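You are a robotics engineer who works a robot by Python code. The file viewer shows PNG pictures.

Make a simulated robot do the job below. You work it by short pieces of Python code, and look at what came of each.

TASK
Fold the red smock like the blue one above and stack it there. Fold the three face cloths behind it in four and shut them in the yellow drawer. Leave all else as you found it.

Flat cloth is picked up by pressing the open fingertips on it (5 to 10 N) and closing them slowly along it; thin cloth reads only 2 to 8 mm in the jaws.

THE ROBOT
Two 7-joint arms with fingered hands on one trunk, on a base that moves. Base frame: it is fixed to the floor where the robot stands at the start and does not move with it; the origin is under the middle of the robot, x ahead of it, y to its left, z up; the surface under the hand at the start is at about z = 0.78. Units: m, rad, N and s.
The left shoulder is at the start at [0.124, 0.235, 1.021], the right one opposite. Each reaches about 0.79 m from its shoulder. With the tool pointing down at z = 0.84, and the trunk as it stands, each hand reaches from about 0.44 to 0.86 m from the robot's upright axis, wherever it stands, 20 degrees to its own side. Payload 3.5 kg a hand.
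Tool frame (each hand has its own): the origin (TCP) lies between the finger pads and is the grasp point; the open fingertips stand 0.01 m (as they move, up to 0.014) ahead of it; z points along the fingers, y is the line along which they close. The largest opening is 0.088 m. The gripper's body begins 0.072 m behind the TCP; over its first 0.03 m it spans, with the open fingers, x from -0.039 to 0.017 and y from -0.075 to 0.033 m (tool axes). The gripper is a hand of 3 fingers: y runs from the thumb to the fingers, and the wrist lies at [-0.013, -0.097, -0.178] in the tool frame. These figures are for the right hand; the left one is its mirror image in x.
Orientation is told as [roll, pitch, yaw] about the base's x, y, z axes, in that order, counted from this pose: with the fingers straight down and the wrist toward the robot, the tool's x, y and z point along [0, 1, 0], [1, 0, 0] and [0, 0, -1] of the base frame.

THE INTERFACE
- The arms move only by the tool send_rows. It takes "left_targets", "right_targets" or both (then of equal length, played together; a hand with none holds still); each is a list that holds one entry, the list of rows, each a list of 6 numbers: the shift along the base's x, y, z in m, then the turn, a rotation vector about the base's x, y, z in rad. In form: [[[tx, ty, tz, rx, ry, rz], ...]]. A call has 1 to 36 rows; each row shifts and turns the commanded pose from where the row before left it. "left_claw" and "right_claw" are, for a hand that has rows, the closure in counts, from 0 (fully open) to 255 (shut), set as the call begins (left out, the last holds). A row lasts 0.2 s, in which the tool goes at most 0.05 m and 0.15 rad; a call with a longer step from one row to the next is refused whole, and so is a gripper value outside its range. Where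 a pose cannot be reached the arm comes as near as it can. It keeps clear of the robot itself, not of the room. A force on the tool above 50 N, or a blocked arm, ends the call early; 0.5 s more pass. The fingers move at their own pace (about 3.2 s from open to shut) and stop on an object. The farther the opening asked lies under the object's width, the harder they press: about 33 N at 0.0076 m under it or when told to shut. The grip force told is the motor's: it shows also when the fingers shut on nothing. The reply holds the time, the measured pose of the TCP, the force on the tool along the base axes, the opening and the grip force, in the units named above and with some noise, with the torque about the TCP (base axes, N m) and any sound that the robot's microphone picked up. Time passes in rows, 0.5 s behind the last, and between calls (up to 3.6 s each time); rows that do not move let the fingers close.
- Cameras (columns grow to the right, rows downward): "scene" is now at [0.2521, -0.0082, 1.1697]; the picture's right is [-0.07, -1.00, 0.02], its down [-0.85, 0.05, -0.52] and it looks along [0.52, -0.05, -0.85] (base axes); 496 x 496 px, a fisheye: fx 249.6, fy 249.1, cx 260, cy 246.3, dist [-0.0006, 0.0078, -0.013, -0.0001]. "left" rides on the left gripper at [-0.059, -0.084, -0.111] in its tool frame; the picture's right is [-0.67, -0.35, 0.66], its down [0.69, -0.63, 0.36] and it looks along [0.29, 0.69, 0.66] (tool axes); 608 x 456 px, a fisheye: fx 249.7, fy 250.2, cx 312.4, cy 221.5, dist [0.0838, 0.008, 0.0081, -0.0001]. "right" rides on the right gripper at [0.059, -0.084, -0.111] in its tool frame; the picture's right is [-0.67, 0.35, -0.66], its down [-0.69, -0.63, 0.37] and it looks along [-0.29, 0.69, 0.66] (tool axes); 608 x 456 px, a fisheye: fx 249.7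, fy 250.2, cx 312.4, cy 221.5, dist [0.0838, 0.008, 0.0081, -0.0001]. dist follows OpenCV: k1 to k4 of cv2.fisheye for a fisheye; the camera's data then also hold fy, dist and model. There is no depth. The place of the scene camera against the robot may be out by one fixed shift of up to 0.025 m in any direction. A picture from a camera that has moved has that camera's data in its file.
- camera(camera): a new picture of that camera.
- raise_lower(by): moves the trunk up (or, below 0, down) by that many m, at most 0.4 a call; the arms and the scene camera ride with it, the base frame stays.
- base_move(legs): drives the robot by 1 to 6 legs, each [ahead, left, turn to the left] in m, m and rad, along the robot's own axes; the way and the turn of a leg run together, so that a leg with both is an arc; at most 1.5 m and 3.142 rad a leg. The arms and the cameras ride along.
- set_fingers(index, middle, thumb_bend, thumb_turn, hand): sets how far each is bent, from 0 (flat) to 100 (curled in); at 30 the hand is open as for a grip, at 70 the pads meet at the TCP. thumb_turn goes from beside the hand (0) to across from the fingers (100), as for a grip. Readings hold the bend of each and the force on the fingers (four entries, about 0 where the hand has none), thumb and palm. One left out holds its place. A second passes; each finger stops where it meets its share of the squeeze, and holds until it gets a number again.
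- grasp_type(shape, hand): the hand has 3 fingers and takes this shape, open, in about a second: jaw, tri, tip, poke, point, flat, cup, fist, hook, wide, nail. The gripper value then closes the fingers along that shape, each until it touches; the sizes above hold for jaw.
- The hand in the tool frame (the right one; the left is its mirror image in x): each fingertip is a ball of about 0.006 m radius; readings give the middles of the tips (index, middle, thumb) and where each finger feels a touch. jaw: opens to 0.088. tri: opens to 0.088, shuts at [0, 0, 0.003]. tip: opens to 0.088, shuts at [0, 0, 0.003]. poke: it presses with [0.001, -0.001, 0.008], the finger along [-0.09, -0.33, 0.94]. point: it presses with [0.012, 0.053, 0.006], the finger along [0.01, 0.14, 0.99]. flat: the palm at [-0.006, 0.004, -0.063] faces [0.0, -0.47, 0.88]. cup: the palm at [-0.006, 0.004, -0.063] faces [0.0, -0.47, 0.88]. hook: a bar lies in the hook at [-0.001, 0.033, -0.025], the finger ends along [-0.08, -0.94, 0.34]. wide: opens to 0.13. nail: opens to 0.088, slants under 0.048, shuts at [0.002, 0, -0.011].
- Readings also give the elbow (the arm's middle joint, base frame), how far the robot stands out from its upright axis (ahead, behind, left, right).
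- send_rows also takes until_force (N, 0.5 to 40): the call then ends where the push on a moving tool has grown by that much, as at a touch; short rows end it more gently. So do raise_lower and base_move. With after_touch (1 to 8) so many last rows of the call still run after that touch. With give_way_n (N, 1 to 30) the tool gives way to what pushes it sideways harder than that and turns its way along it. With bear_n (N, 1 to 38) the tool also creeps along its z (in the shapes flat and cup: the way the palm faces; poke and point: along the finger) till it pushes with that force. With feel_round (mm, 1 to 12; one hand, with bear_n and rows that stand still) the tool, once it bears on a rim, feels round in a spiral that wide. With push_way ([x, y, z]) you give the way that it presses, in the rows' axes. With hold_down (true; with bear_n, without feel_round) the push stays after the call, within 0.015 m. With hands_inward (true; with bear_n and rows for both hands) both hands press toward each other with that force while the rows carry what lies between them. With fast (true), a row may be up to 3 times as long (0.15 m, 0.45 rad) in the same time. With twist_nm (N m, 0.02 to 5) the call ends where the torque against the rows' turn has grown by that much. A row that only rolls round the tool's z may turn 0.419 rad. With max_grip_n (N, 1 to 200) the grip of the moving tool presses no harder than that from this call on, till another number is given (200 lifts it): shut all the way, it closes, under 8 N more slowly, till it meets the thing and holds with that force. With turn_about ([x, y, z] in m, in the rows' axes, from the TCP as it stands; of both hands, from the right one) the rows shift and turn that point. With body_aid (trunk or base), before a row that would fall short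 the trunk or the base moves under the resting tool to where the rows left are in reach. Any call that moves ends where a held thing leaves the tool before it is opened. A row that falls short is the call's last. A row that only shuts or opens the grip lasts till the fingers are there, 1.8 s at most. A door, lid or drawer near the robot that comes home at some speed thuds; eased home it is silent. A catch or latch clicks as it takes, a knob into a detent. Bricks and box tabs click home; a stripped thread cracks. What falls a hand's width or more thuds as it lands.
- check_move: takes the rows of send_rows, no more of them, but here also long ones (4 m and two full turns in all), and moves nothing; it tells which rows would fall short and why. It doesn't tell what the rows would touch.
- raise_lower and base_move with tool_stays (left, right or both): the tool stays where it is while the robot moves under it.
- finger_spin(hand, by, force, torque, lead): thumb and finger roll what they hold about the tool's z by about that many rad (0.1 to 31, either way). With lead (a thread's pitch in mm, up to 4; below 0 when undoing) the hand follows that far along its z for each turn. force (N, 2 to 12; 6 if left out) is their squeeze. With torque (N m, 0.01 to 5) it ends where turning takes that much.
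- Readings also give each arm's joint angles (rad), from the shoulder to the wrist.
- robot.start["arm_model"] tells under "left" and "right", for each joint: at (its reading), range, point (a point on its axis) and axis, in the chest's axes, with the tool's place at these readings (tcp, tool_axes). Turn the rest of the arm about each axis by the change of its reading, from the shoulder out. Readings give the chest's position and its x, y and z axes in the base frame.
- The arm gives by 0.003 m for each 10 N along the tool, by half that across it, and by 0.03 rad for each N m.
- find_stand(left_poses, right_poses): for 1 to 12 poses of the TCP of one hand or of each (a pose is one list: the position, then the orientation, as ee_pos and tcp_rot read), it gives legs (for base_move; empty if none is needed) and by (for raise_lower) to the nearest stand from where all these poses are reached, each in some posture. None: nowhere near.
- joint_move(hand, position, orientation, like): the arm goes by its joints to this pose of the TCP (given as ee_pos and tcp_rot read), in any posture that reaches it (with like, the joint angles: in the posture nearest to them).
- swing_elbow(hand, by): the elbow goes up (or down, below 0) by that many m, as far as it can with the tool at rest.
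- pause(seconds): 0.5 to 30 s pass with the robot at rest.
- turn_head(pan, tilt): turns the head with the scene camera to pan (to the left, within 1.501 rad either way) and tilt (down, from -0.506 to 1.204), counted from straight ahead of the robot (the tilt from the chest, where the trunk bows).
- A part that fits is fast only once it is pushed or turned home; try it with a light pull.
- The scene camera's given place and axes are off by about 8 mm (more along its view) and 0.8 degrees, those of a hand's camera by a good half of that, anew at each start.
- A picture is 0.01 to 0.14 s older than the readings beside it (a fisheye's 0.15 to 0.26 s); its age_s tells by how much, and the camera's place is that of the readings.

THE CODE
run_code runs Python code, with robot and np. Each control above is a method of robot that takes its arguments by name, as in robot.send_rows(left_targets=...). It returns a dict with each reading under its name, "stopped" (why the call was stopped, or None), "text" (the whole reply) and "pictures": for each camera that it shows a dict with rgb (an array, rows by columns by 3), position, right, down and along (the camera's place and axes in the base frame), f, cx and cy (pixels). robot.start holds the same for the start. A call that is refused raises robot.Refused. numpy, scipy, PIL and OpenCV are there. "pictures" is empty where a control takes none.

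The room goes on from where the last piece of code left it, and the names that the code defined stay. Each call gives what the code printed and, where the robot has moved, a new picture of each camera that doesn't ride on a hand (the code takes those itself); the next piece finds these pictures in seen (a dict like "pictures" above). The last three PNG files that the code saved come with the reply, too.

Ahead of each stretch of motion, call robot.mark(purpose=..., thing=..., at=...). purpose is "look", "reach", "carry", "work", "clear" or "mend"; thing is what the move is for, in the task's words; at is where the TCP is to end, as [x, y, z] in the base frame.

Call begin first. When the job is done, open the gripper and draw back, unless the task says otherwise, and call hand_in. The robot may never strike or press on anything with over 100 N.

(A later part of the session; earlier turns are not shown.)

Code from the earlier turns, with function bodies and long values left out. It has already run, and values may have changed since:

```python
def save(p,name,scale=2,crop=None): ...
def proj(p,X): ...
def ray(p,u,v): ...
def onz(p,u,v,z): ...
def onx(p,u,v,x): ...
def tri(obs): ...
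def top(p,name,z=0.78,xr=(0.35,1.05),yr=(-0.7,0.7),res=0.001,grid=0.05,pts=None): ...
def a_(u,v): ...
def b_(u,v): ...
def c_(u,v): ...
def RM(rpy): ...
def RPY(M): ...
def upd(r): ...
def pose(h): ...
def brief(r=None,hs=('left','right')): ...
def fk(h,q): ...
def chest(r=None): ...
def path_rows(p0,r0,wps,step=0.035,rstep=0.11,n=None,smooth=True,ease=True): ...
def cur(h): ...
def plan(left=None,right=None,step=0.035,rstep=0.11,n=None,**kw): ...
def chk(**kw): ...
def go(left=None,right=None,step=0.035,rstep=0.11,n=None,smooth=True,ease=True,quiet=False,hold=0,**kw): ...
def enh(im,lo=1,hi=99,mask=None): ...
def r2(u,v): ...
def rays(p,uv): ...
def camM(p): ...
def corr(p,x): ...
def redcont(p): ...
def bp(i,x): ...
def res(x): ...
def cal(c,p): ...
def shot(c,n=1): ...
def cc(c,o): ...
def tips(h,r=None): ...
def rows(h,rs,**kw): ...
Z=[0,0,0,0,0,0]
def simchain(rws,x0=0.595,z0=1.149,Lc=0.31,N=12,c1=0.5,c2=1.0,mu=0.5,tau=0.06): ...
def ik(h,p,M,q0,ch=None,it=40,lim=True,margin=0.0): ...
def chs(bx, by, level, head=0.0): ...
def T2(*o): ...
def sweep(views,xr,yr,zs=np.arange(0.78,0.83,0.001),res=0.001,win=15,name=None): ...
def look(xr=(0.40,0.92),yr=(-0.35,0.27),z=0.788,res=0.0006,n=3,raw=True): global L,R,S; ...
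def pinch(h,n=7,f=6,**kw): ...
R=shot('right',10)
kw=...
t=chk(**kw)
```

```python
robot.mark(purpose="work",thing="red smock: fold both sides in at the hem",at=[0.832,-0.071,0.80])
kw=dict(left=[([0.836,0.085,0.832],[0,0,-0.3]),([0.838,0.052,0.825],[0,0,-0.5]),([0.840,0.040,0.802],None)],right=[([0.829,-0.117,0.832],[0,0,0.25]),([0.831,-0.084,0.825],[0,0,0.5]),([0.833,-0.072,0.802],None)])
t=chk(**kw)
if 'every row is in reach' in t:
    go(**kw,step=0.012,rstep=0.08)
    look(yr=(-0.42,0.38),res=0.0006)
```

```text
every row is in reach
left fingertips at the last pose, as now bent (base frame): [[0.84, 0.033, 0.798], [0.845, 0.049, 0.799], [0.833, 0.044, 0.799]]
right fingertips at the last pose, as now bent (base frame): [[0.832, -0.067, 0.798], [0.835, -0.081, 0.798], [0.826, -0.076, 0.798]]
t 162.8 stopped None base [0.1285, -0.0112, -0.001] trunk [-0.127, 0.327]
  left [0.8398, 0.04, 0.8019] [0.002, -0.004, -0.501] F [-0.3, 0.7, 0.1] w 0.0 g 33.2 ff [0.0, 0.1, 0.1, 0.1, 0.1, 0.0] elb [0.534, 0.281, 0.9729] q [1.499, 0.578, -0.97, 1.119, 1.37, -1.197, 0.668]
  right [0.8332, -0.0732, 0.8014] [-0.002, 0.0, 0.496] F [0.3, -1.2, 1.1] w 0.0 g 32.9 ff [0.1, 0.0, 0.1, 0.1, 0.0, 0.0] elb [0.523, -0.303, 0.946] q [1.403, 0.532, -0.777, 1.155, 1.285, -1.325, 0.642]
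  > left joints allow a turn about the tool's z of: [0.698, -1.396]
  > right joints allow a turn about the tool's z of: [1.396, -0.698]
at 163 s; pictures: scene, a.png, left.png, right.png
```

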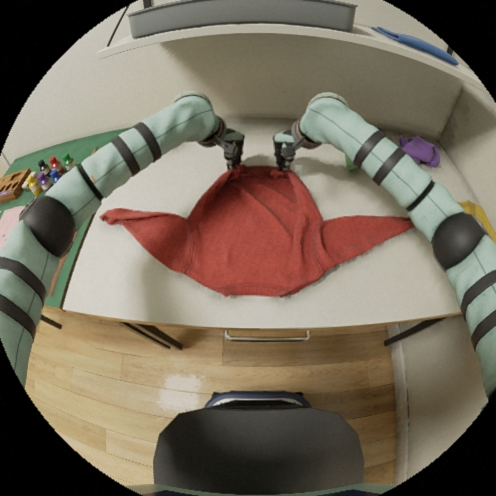

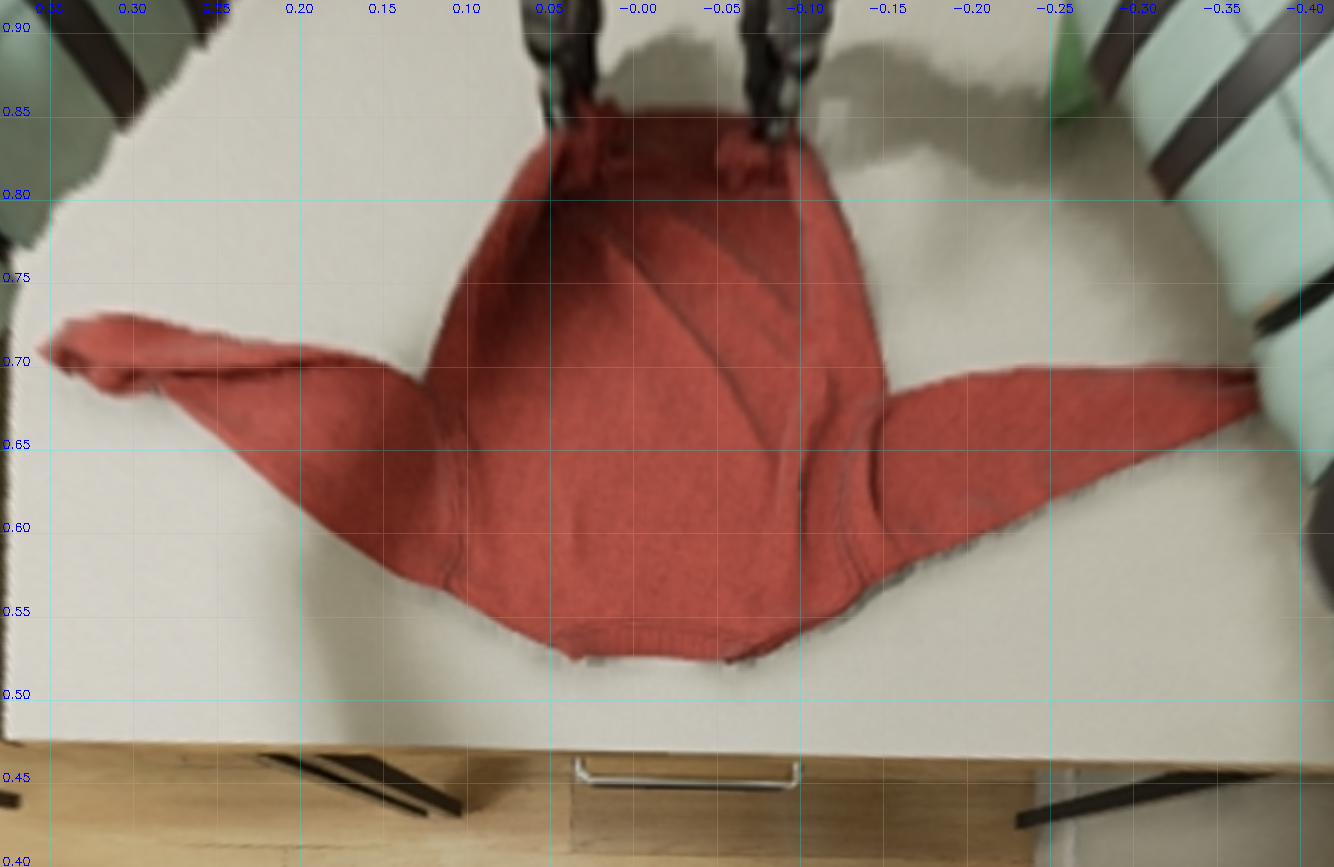

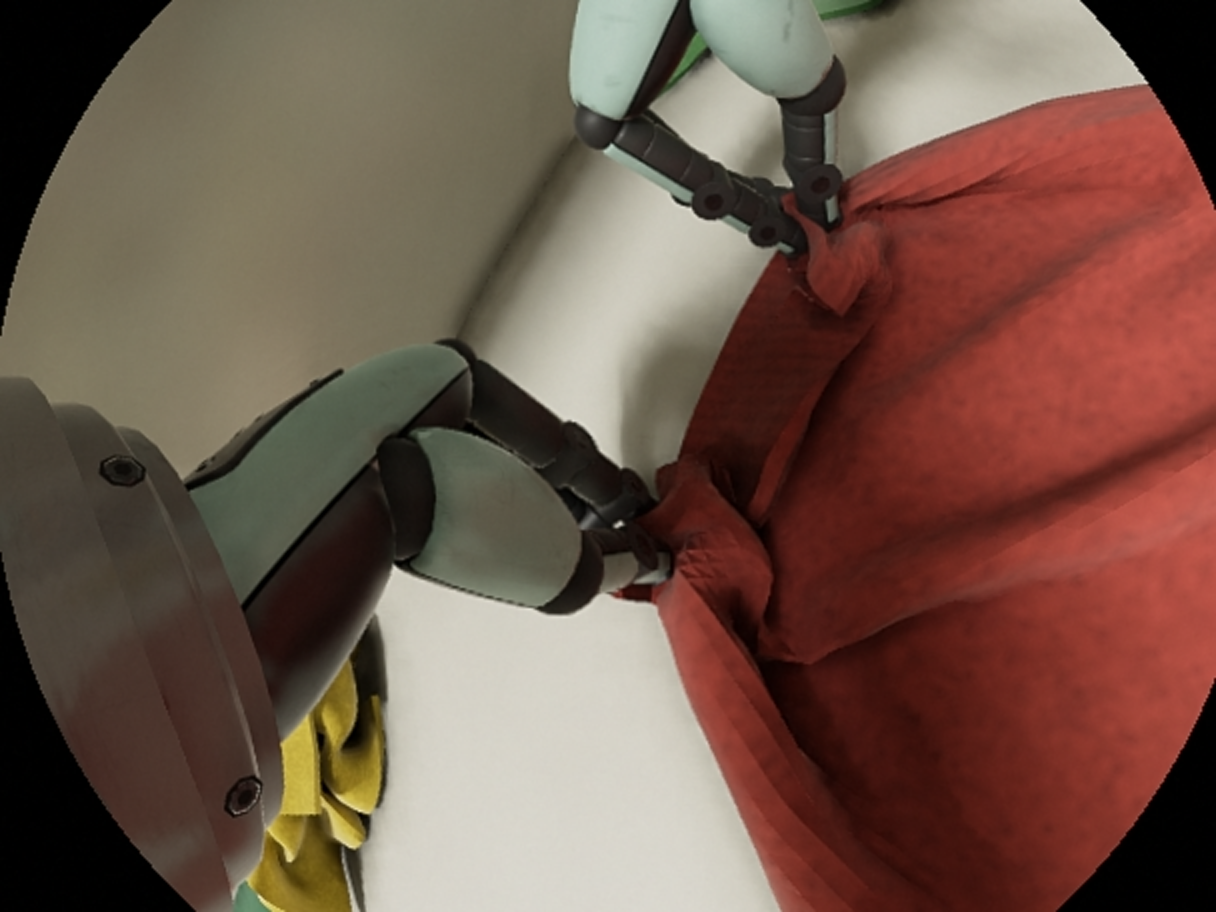

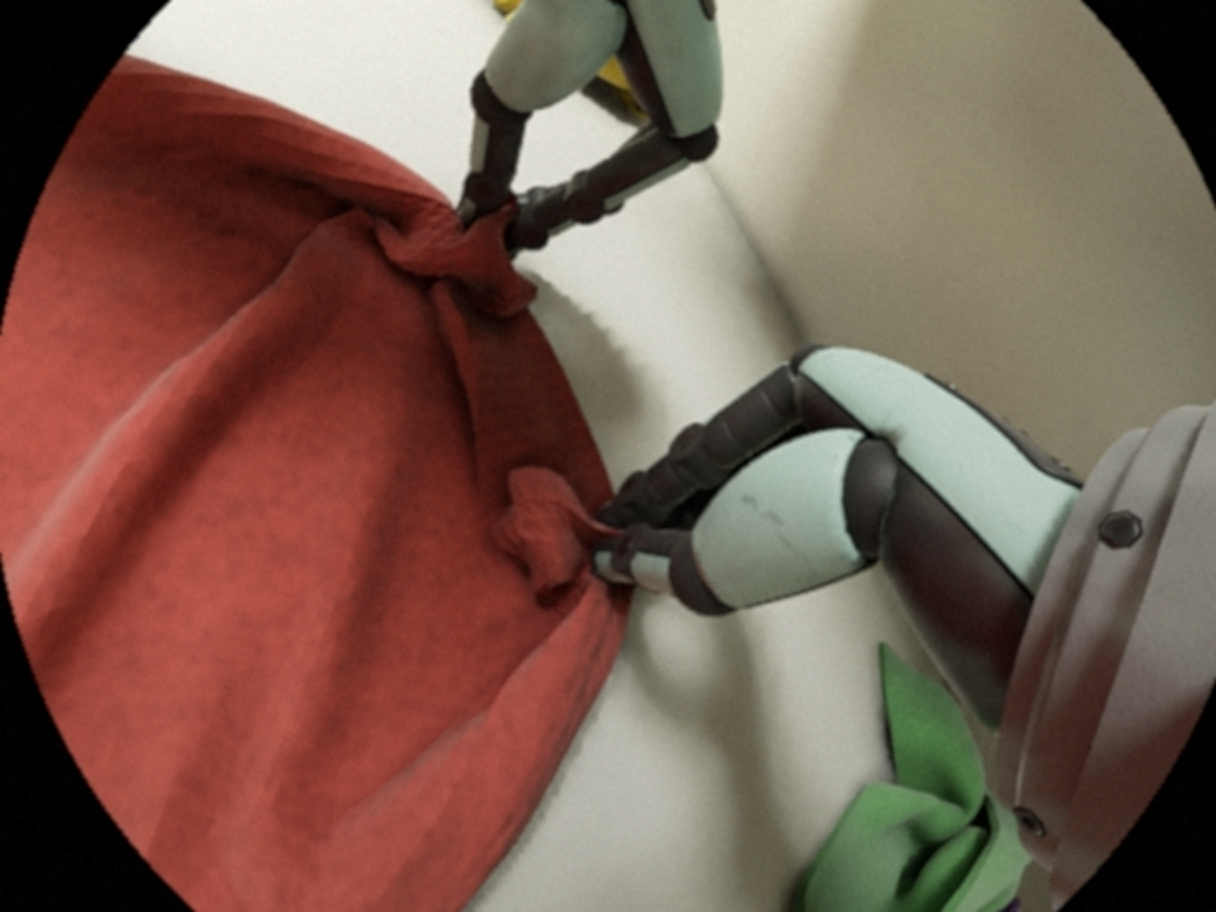

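```python
robot.mark(purpose="mend",thing="red smock: flatten the bunched hem",at=[0.832,-0.136,0.793])
go(left=[([0.84,0.075,0.818],[0,0,-0.3]),([0.840,0.104,0.812],[0,0,-0.1]),([0.842,0.104,0.7935],None)],right=[([0.833,-0.107,0.818],[0,0,0.25]),([0.832,-0.136,0.812],[0,0,0]),([0.834,-0.136,0.7935],None)],step=0.015,rstep=0.09)
r=rows('both',[[0.002,0,0,0,0,0]]*4,left_claw=140,right_claw=140)
robot.mark(purpose="reach",thing="red smock's cuffs",at=[0.69,-0.365,0.83])
go(left=[([0.845,0.108,0.83],None),([0.77,0.24,0.87],[0,0,-0.1]),([0.705,0.315,0.85],[0,0,0])],right=[([0.838,-0.14,0.83],None),([0.75,-0.28,0.87],[0,0,0.1]),([0.69,-0.36,0.85],[0,0,0.1])])
look(yr=(-0.42,0.38),res=0.0006)
```

```text
t 164.8 stopped None base [0.1285, -0.0112, -0.001] trunk [-0.127, 0.327]
  left [0.8418, 0.1034, 0.7942] [-0.002, 0.003, -0.099] F [0.4, -1.1, -0.4] w 0.0 g 33.3 ff [0.1, 0.1, 0.0, 0.2, 0.1, 0.0] elb [0.525, 0.314, 0.971] q [1.456, 0.682, -0.998, 1.241, 1.218, -1.346, 1.182]
  right [0.8337, -0.1351, 0.794] [0.002, 0.002, 0.005] F [-0.1, 1.5, 2.2] w 0.0 g 32.9 ff [0.0, 0.0, 0.0, 0.1, 0.0, 0.0] elb [0.513, -0.33, 0.939] q [1.347, 0.609, -0.791, 1.281, 1.105, -1.525, 1.251]
  > left joints allow a turn about the tool's z of: [1.222, -1.222]
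  > right joints allow a turn about the tool's z of: [1.222, -1.222]
t 166.1 stopped None base [0.1285, -0.0112, -0.001] trunk [-0.127, 0.327]
  left [0.8497, 0.1046, 0.7934] [-0.002, 0.003, -0.098] F [-1.1, 1.3, -1.9] w 0.0404 g 0.0 ff [0.0, 0.0, 0.1, 0.0, 0.1, 0.1] elb [0.527, 0.309, 0.972] q [1.464, 0.665, -0.995, 1.192, 1.22, -1.326, 1.147]
  right [0.8421, -0.1361, 0.7932] [0.0, 0.003, 0.005] F [0.0, 0.6, -0.6] w 0.0408 g 0.0 ff [0.0, 0.1, 0.0, 0.0, 0.0, 0.0] elb [0.516, -0.325, 0.941] q [1.363, 0.595, -0.791, 1.229, 1.1, -1.499, 1.216]
  > left joints allow a turn about the tool's z of: [1.047, -1.222]
  > right joints allow a turn about the tool's z of: [1.047, -1.222]
t 168.7 stopped None base [0.1286, -0.0112, -0.001] trunk [-0.127, 0.327]
  left [0.7054, 0.3142, 0.8501] [-0.002, 0.002, 0.0] F [-0.6, 0.4, -2.3] w 0.0398 g 0.0 ff [0.0, 0.1, 0.1, 0.1, 0.1, 0.0] elb [0.374, 0.499, 1.043] q [1.1, 1.497, -0.799, 1.953, 1.449, -1.262, 1.227]
  right [0.6903, -0.3593, 0.8507] [0.002, 0.0, 0.099] F [2.3, 1.1, 1.3] w 0.0408 g 0.1 ff [0.0, 0.0, 0.0, 0.0, 0.0, 0.1] elb [0.345, -0.528, 1.003] q [0.789, 1.426, -0.403, 1.93, 1.518, -1.326, 0.972]
  > left joints allow a turn about the tool's z of: [2.094, -1.222]
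  > right joints allow a turn about the tool's z of: [1.396, -1.92]
at 169 s; pictures: scene, a.png, left.png, right.png
```

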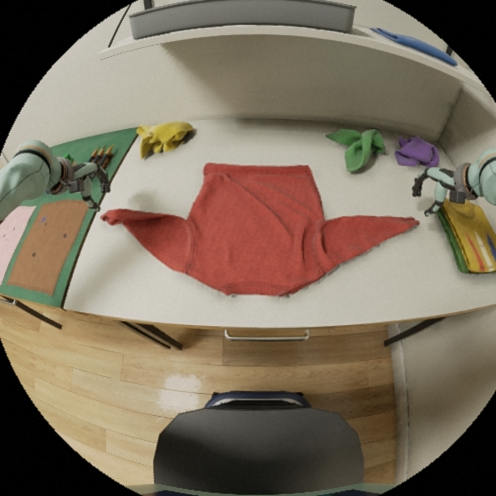

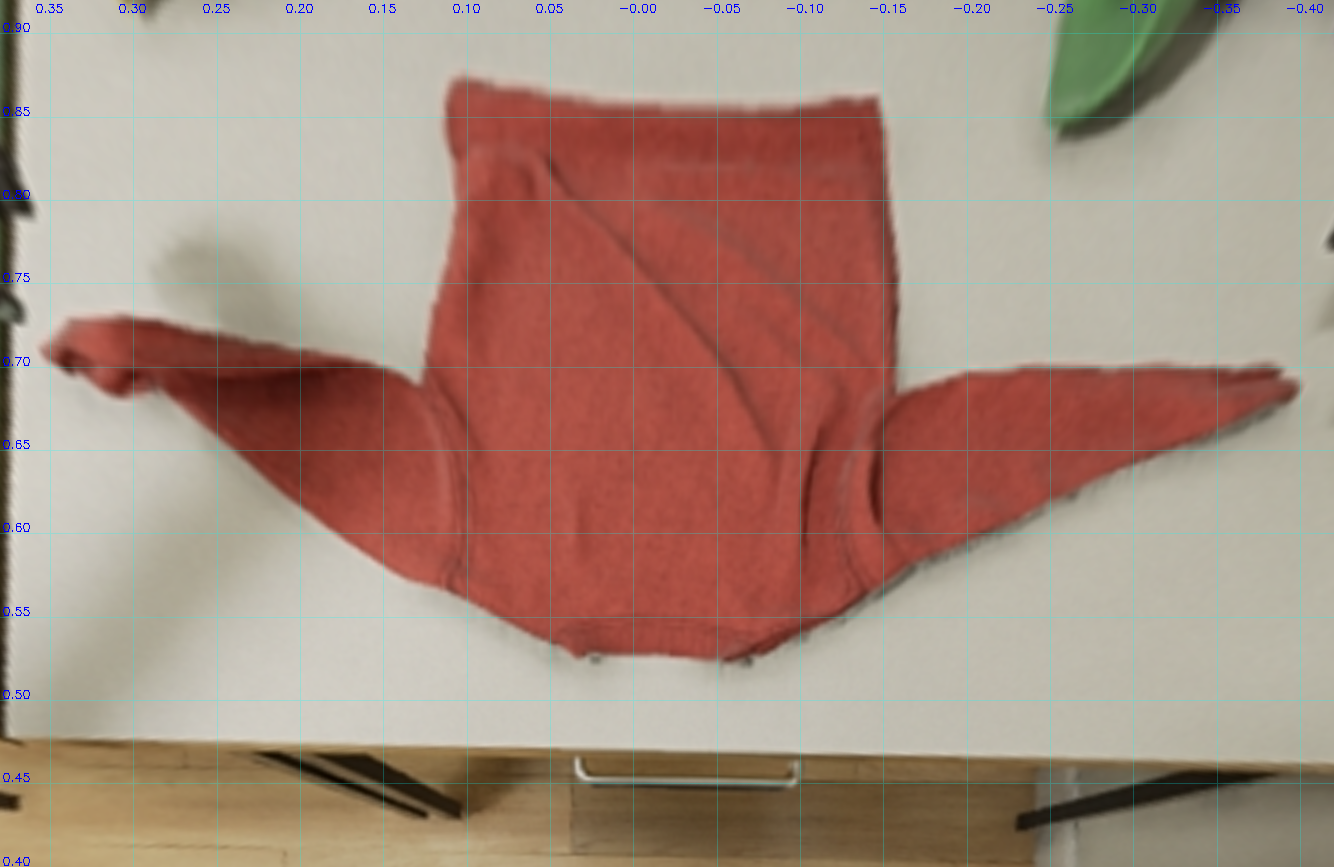

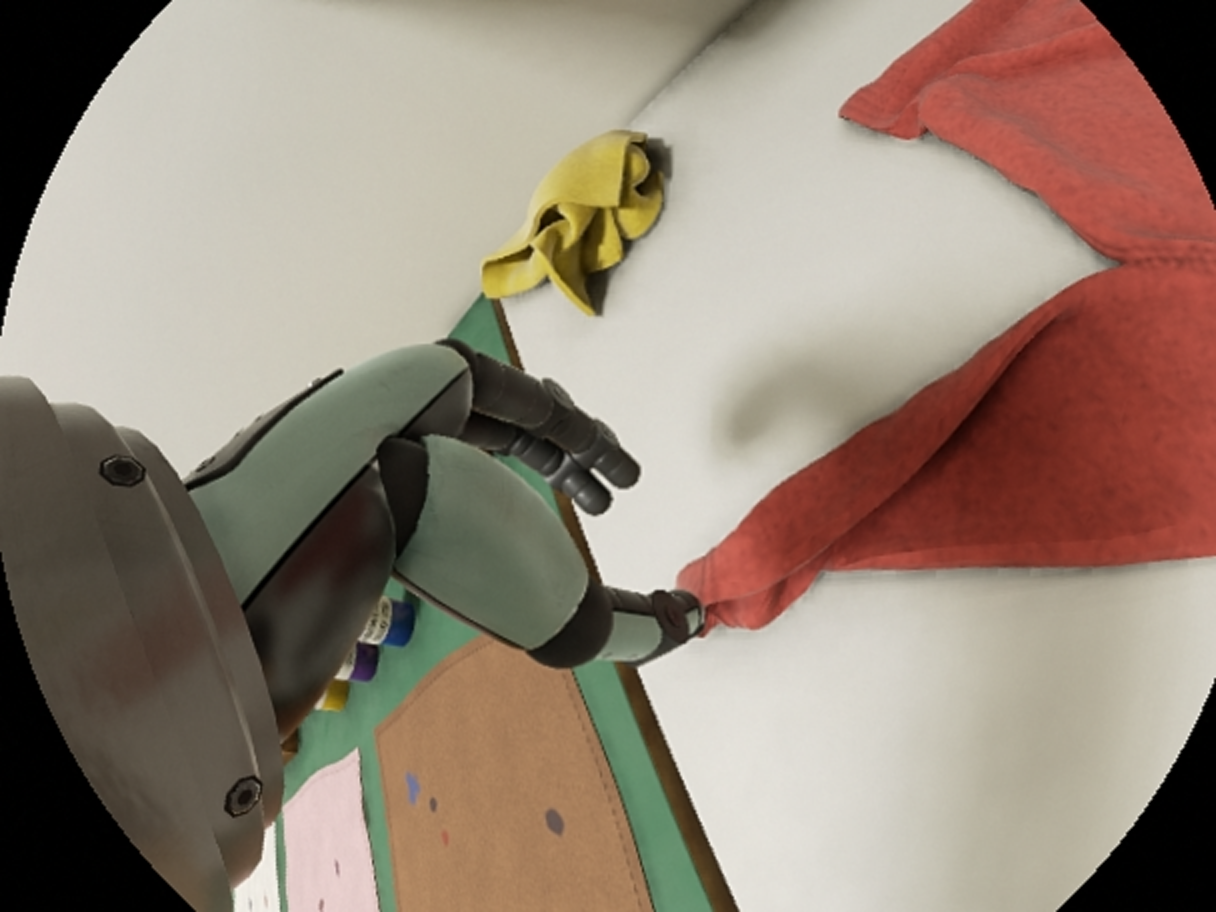

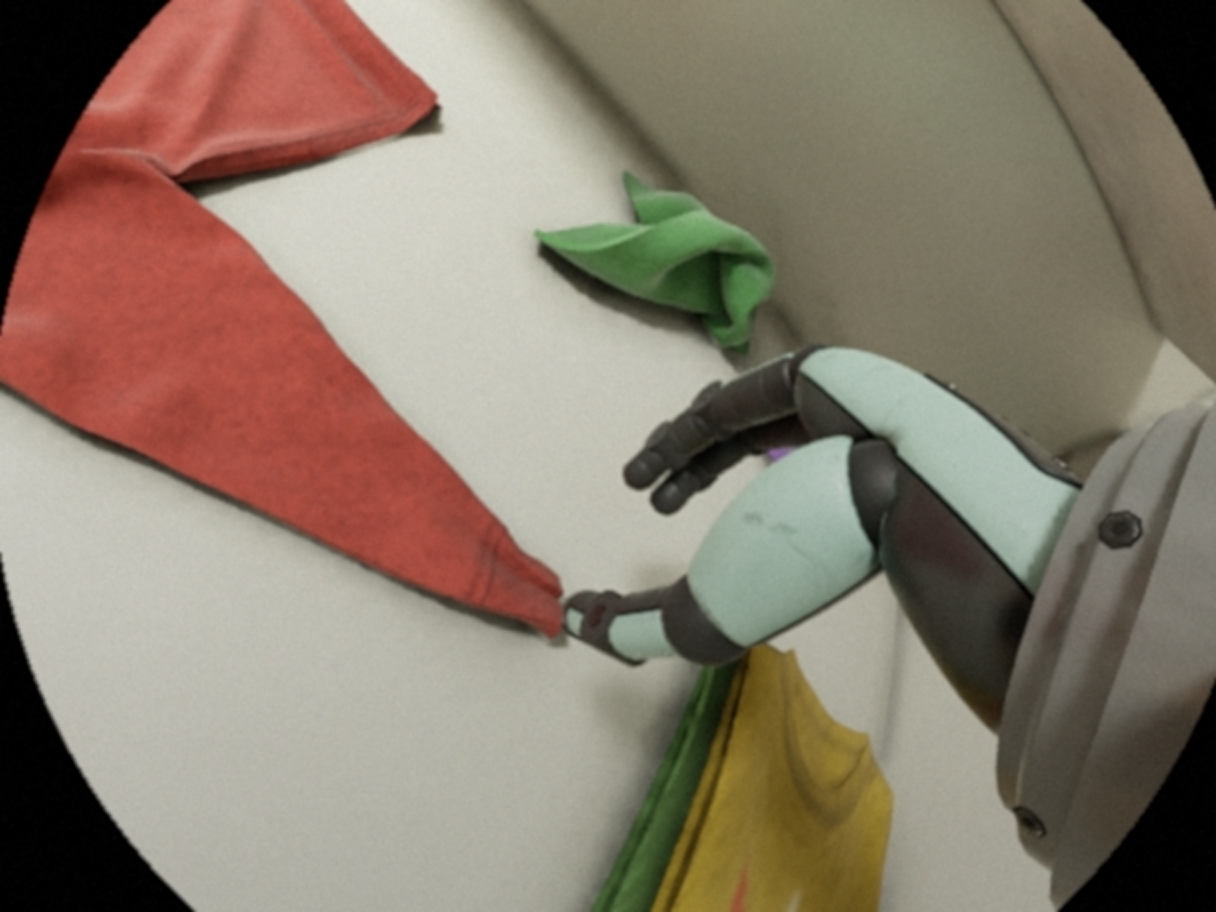

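```python
S=shot('scene',10);L=shot('left',4);R=shot('right',12)
save(S,'a.png',8,(180,150,340,305));save(L,'left.png',6,(400,0,608,150));save(R,'right.png',6,(30,0,240,130))
```

```text
at 169 s; pictures: a.png, left.png, right.png
```

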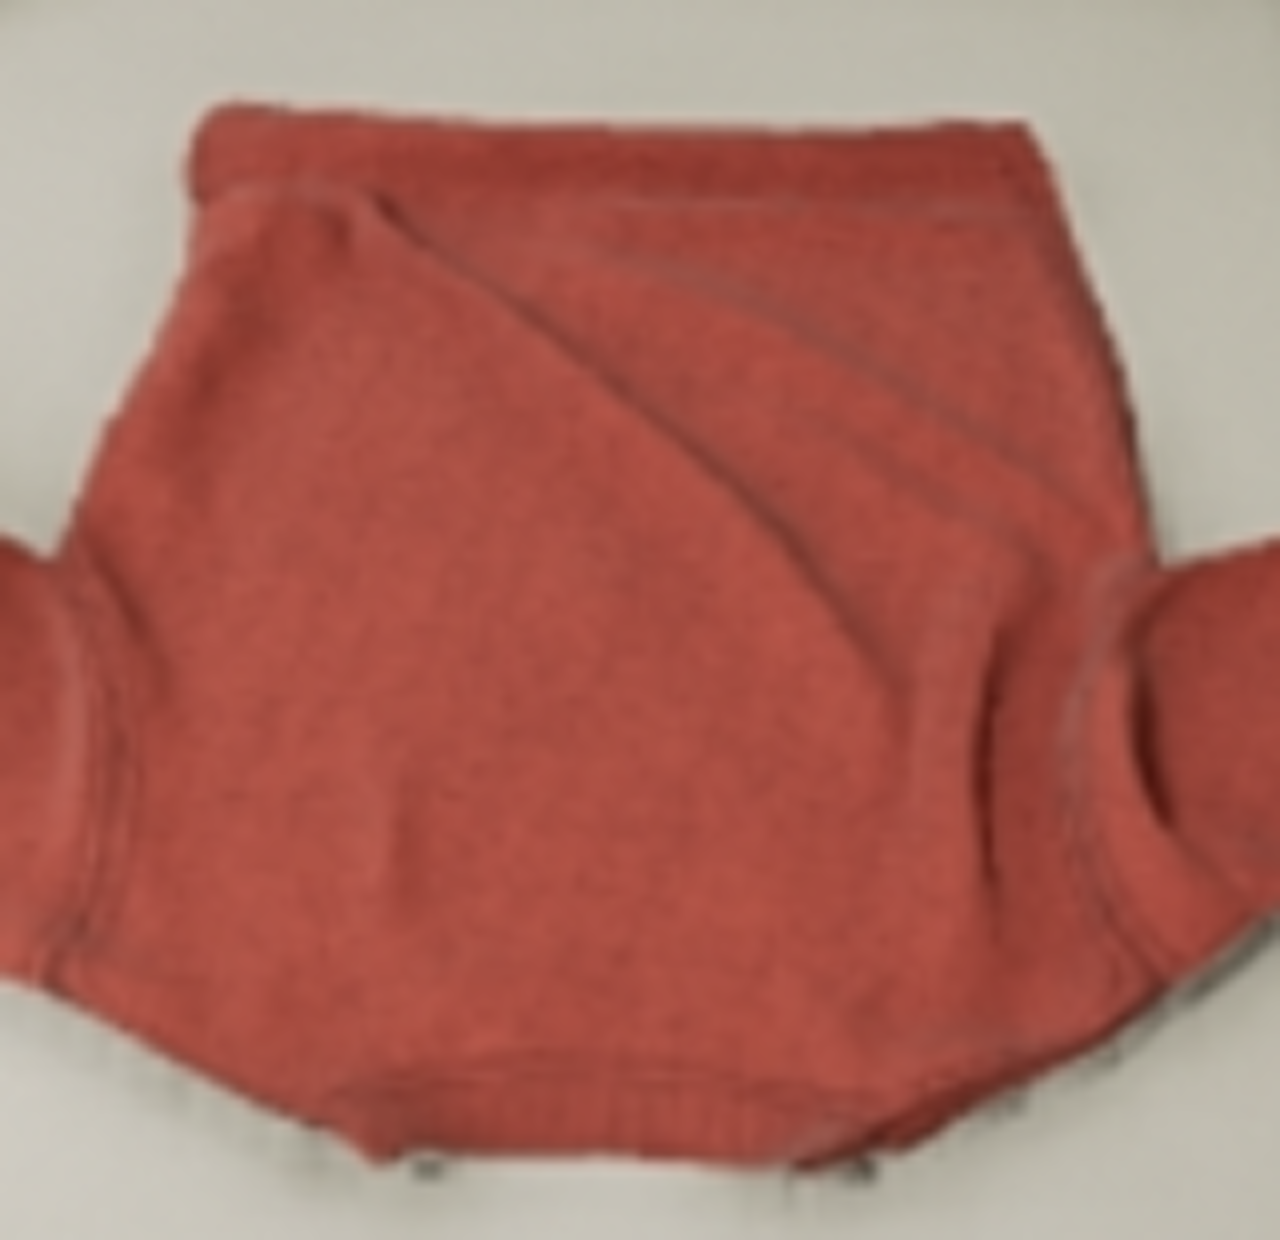

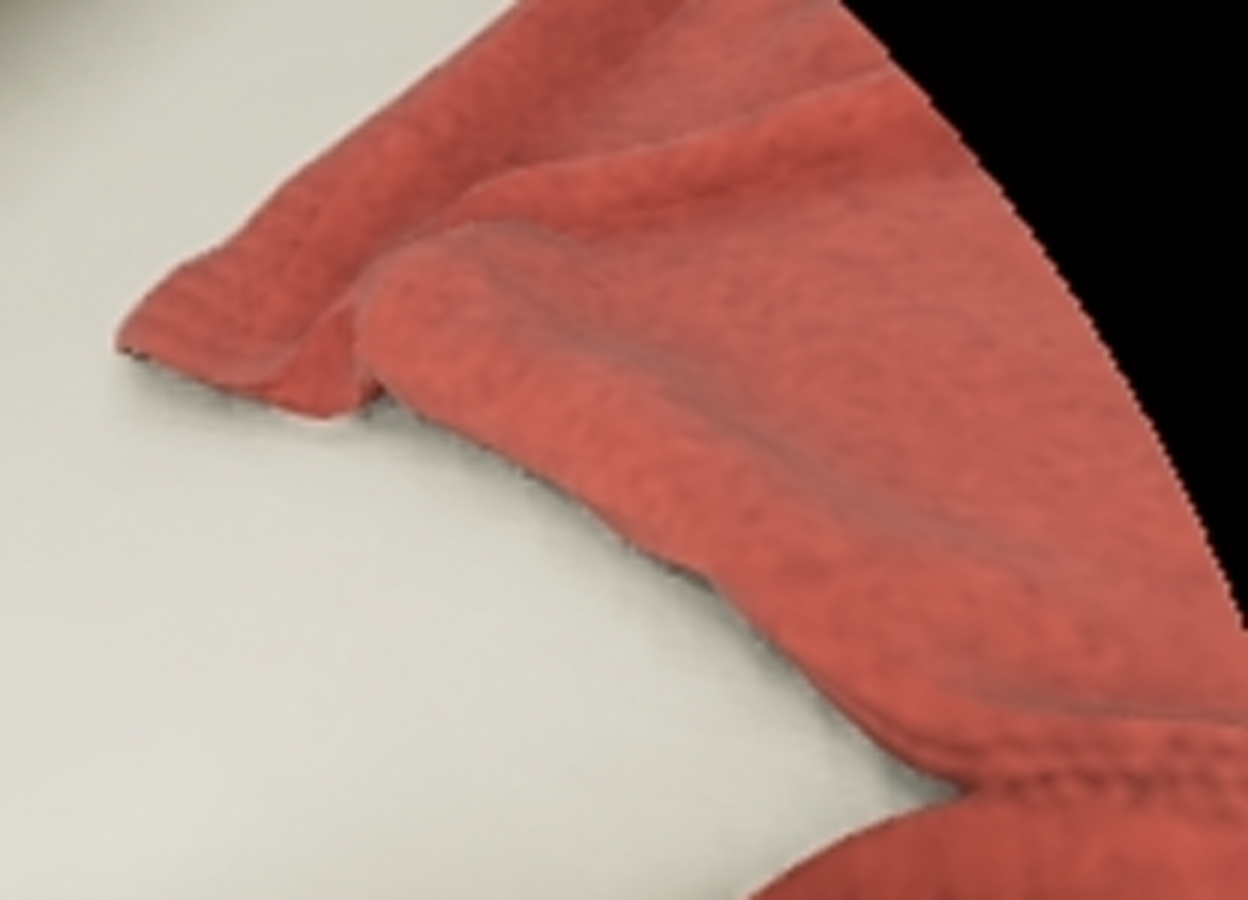

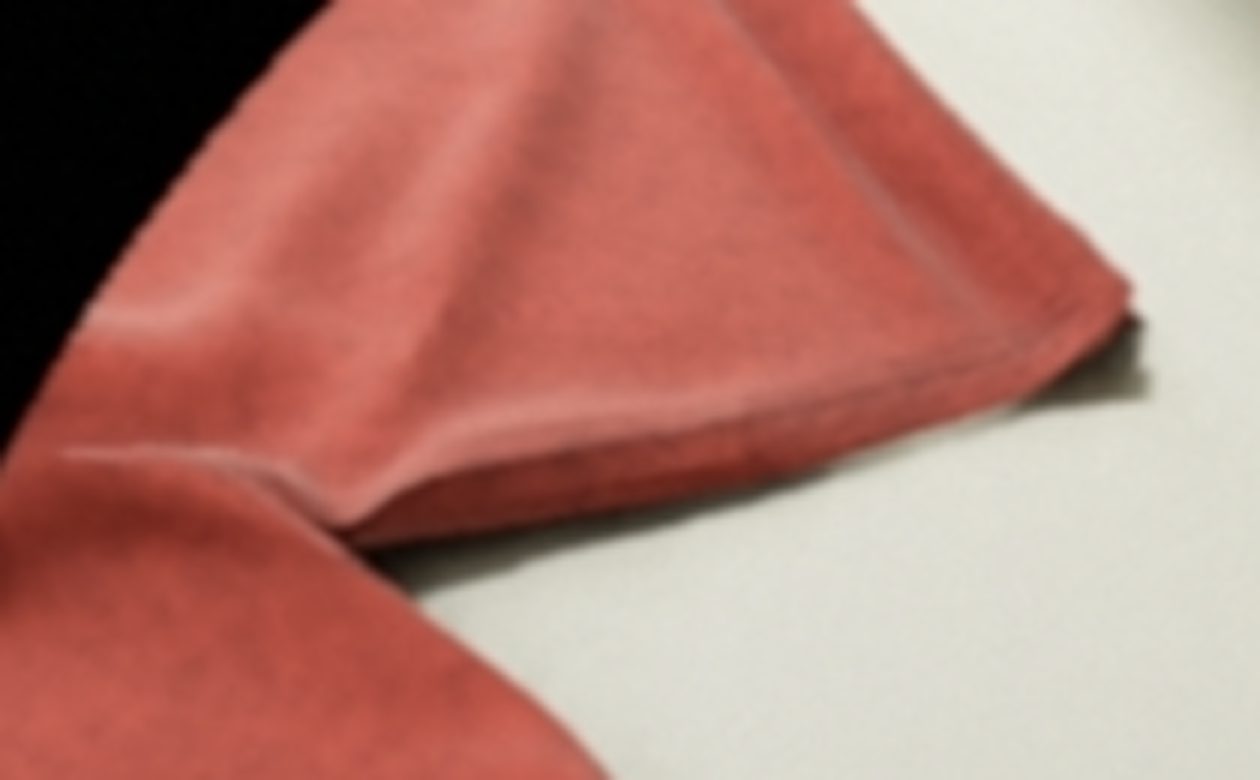

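```python
go(left=[([0.703,0.322,0.82],[0,0,-0.1]),([0.703,0.322,0.7935],None)],right=[([0.686,-0.372,0.82],[0,0,0.1]),([0.686,-0.372,0.7935],None)],step=0.02,left_claw=110,right_claw=120,quiet=True)
pinch('both',n=8,f=5)
robot.mark(purpose="work",thing="red smock: smooth the armholes",at=[0.755,-0.372,0.815])
go(left=[([0.73,0.33,0.815],None),([0.765,0.335,0.81],[0,0,-0.4])],right=[([0.72,-0.375,0.815],None),([0.755,-0.372,0.81],[0,0,0.4])],step=0.02)
look(yr=(-0.42,0.38),res=0.0006)
```

```text
t 175.6 stopped None base [0.1286, -0.0112, -0.001] trunk [-0.127, 0.327]
  left [0.7018, 0.3226, 0.7905] [-0.002, -0.003, -0.098] F [-1.4, 1.6, 4.9] w 0.0 g 32.8 ff [0.0, 0.0, 0.1, 0.1, 0.9, 0.0] elb [0.367, 0.501, 1.017] q [0.956, 1.457, -0.812, 1.902, 1.311, -1.052, 1.058]
  right [0.6848, -0.3718, 0.7907] [0.0, -0.003, 0.101] F [2.7, 0.7, 5.6] w 0.0 g 33.5 ff [0.0, 3.5, 0.1, 0.1, 0.0, 0.1] elb [0.332, -0.528, 0.976] q [0.656, 1.368, -0.415, 1.895, 1.361, -1.18, 0.906]
  > left_mean force: [-1.86, 1.57, 4.6]
  > left_touch: [-, -, [-0.0026, -0.0145, 0.0096]]
  > right_mean force: [1.31, 0.05, 4.93]
  > right_touch: [-, [-0.007, 0.0004, 0.0106], -]
  > left joints allow a turn about the tool's z of: [2.269, -1.396]
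  > right joints allow a turn about the tool's z of: [1.396, -2.269]
t 177.3 stopped None base [0.1285, -0.0112, -0.001] trunk [-0.127, 0.327]
  left [0.7651, 0.3345, 0.8072] [0.005, -0.002, -0.407] F [-0.9, 0.0, -3.1] w 0.0 g 33.5 ff [0.0, 0.1, 0.0, 0.0, 0.0, 0.0] elb [0.405, 0.479, 1.0] q [1.082, 1.311, -0.778, 1.524, 1.702, -1.04, 0.319]
  right [0.7555, -0.3721, 0.8082] [-0.003, -0.004, 0.396] F [1.0, -0.5, 0.9] w 0.0 g 33.1 ff [0.1, 0.0, 0.1, 0.1, 0.1, 0.1] elb [0.39, -0.496, 0.959] q [0.909, 1.197, -0.456, 1.515, 1.651, -1.237, 0.305]
  > left joints allow a turn about the tool's z of: [1.222, -1.92]
  > right joints allow a turn about the tool's z of: [1.92, -1.396]
at 178 s; pictures: scene, a.png, left.png, right.png
```

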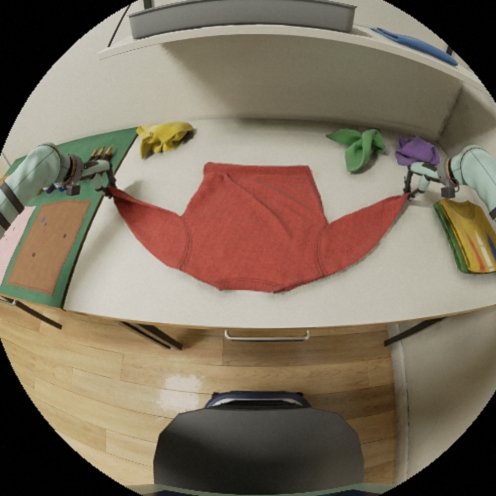

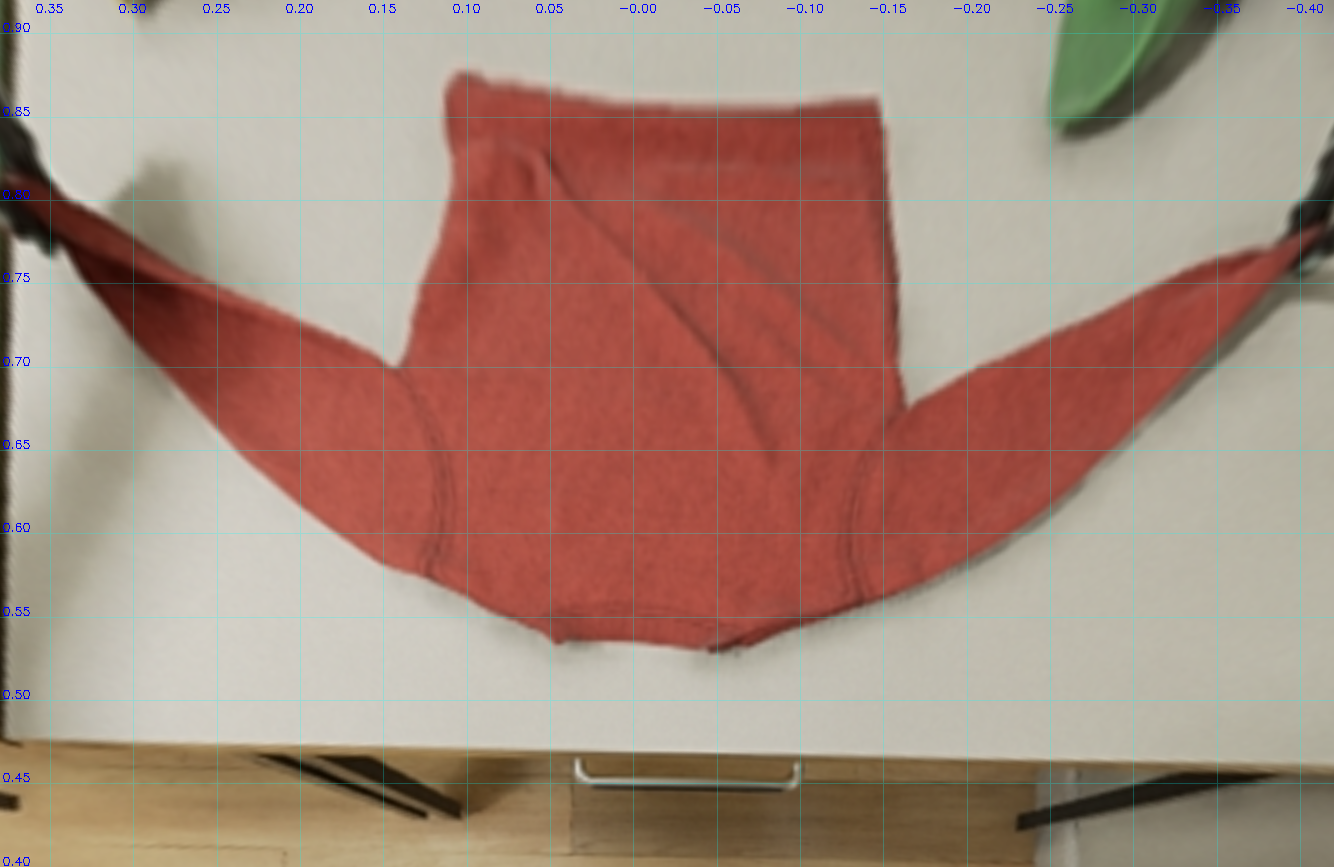

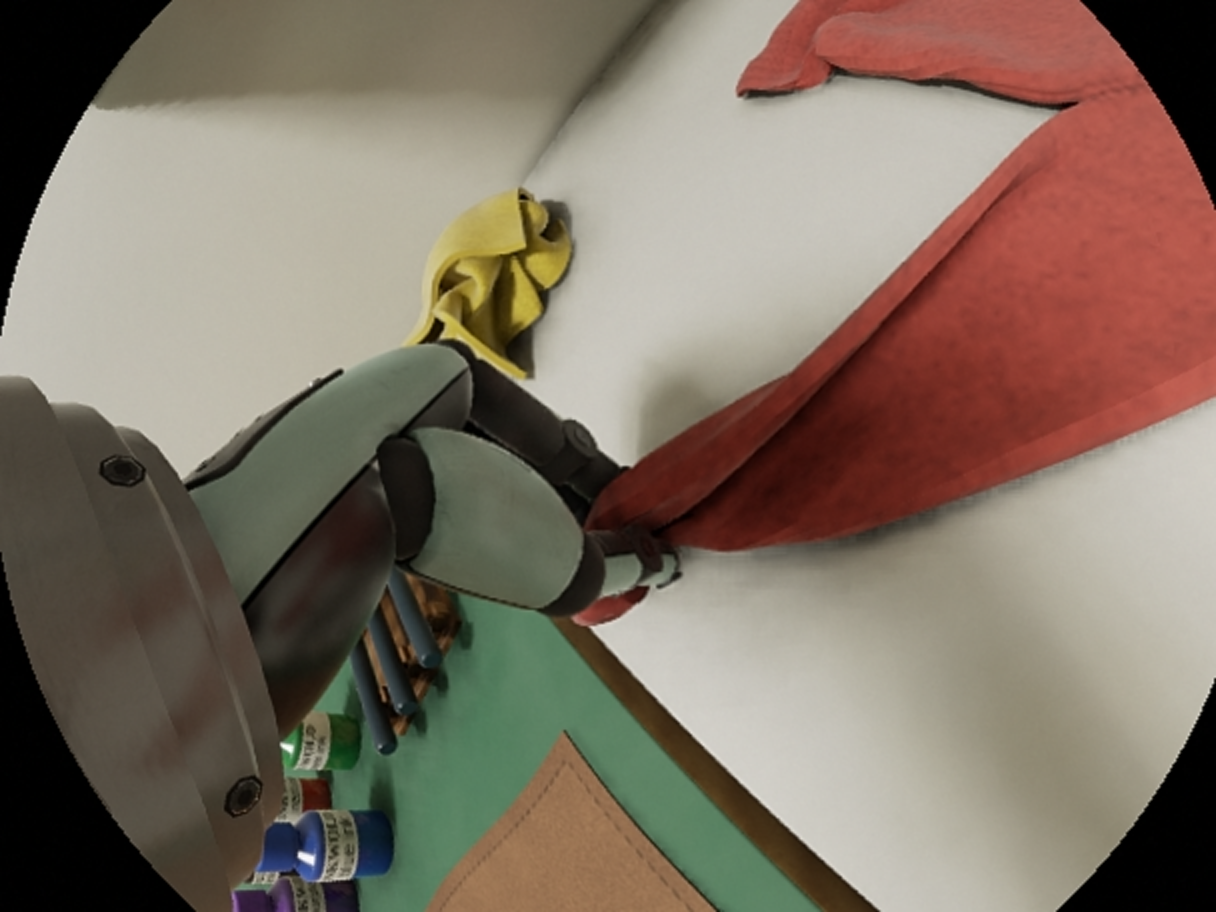

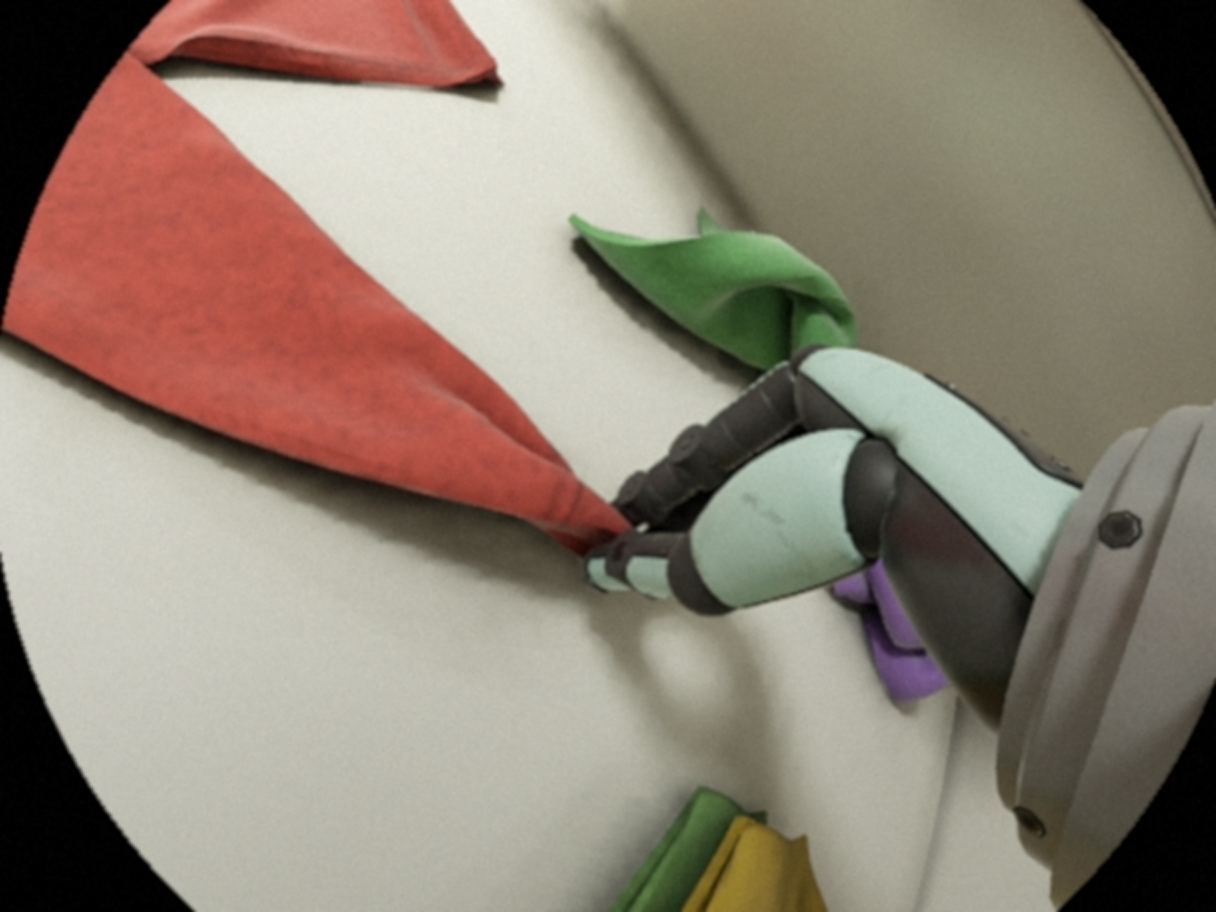

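```python
robot.mark(purpose="work",thing="red smock: fold the right side and sleeve in",at=[0.745,0.12,0.87])
kw=dict(right=[([0.752,-0.29,0.90],[0,0,0.4]),([0.75,-0.17,0.975],[0,0,0.4]),([0.75,-0.04,0.975],[0,0,0.4]),([0.745,0.11,0.88],[0,0,0.45])])
t=chk(**kw)
if 'every row is in reach' in t:
    go(**kw,step=0.03)
    look(yr=(-0.3,0.38),res=0.0006)
```

```text
every row is in reach
right fingertips at the last pose, as now bent (base frame): [[0.745, 0.116, 0.875], [0.751, 0.102, 0.875], [0.735, 0.106, 0.875]]
t 182.8 stopped None base [0.1285, -0.0112, -0.001] trunk [-0.127, 0.327]
  right [0.7445, 0.1101, 0.8796] [0.0, 0.002, 0.452] F [0.9, 0.6, -0.6] w 0.0 g 33.3 ff [0.0, 0.1, 0.1, 0.0, 0.1, 0.1] elb [0.54, -0.202, 1.008] q [1.707, 0.284, -0.998, 1.239, 1.333, -1.573, 1.262]
  > right joints allow a turn about the tool's z of: [1.047, -1.222]
at 183 s; pictures: scene, a.png, left.png, right.png
```

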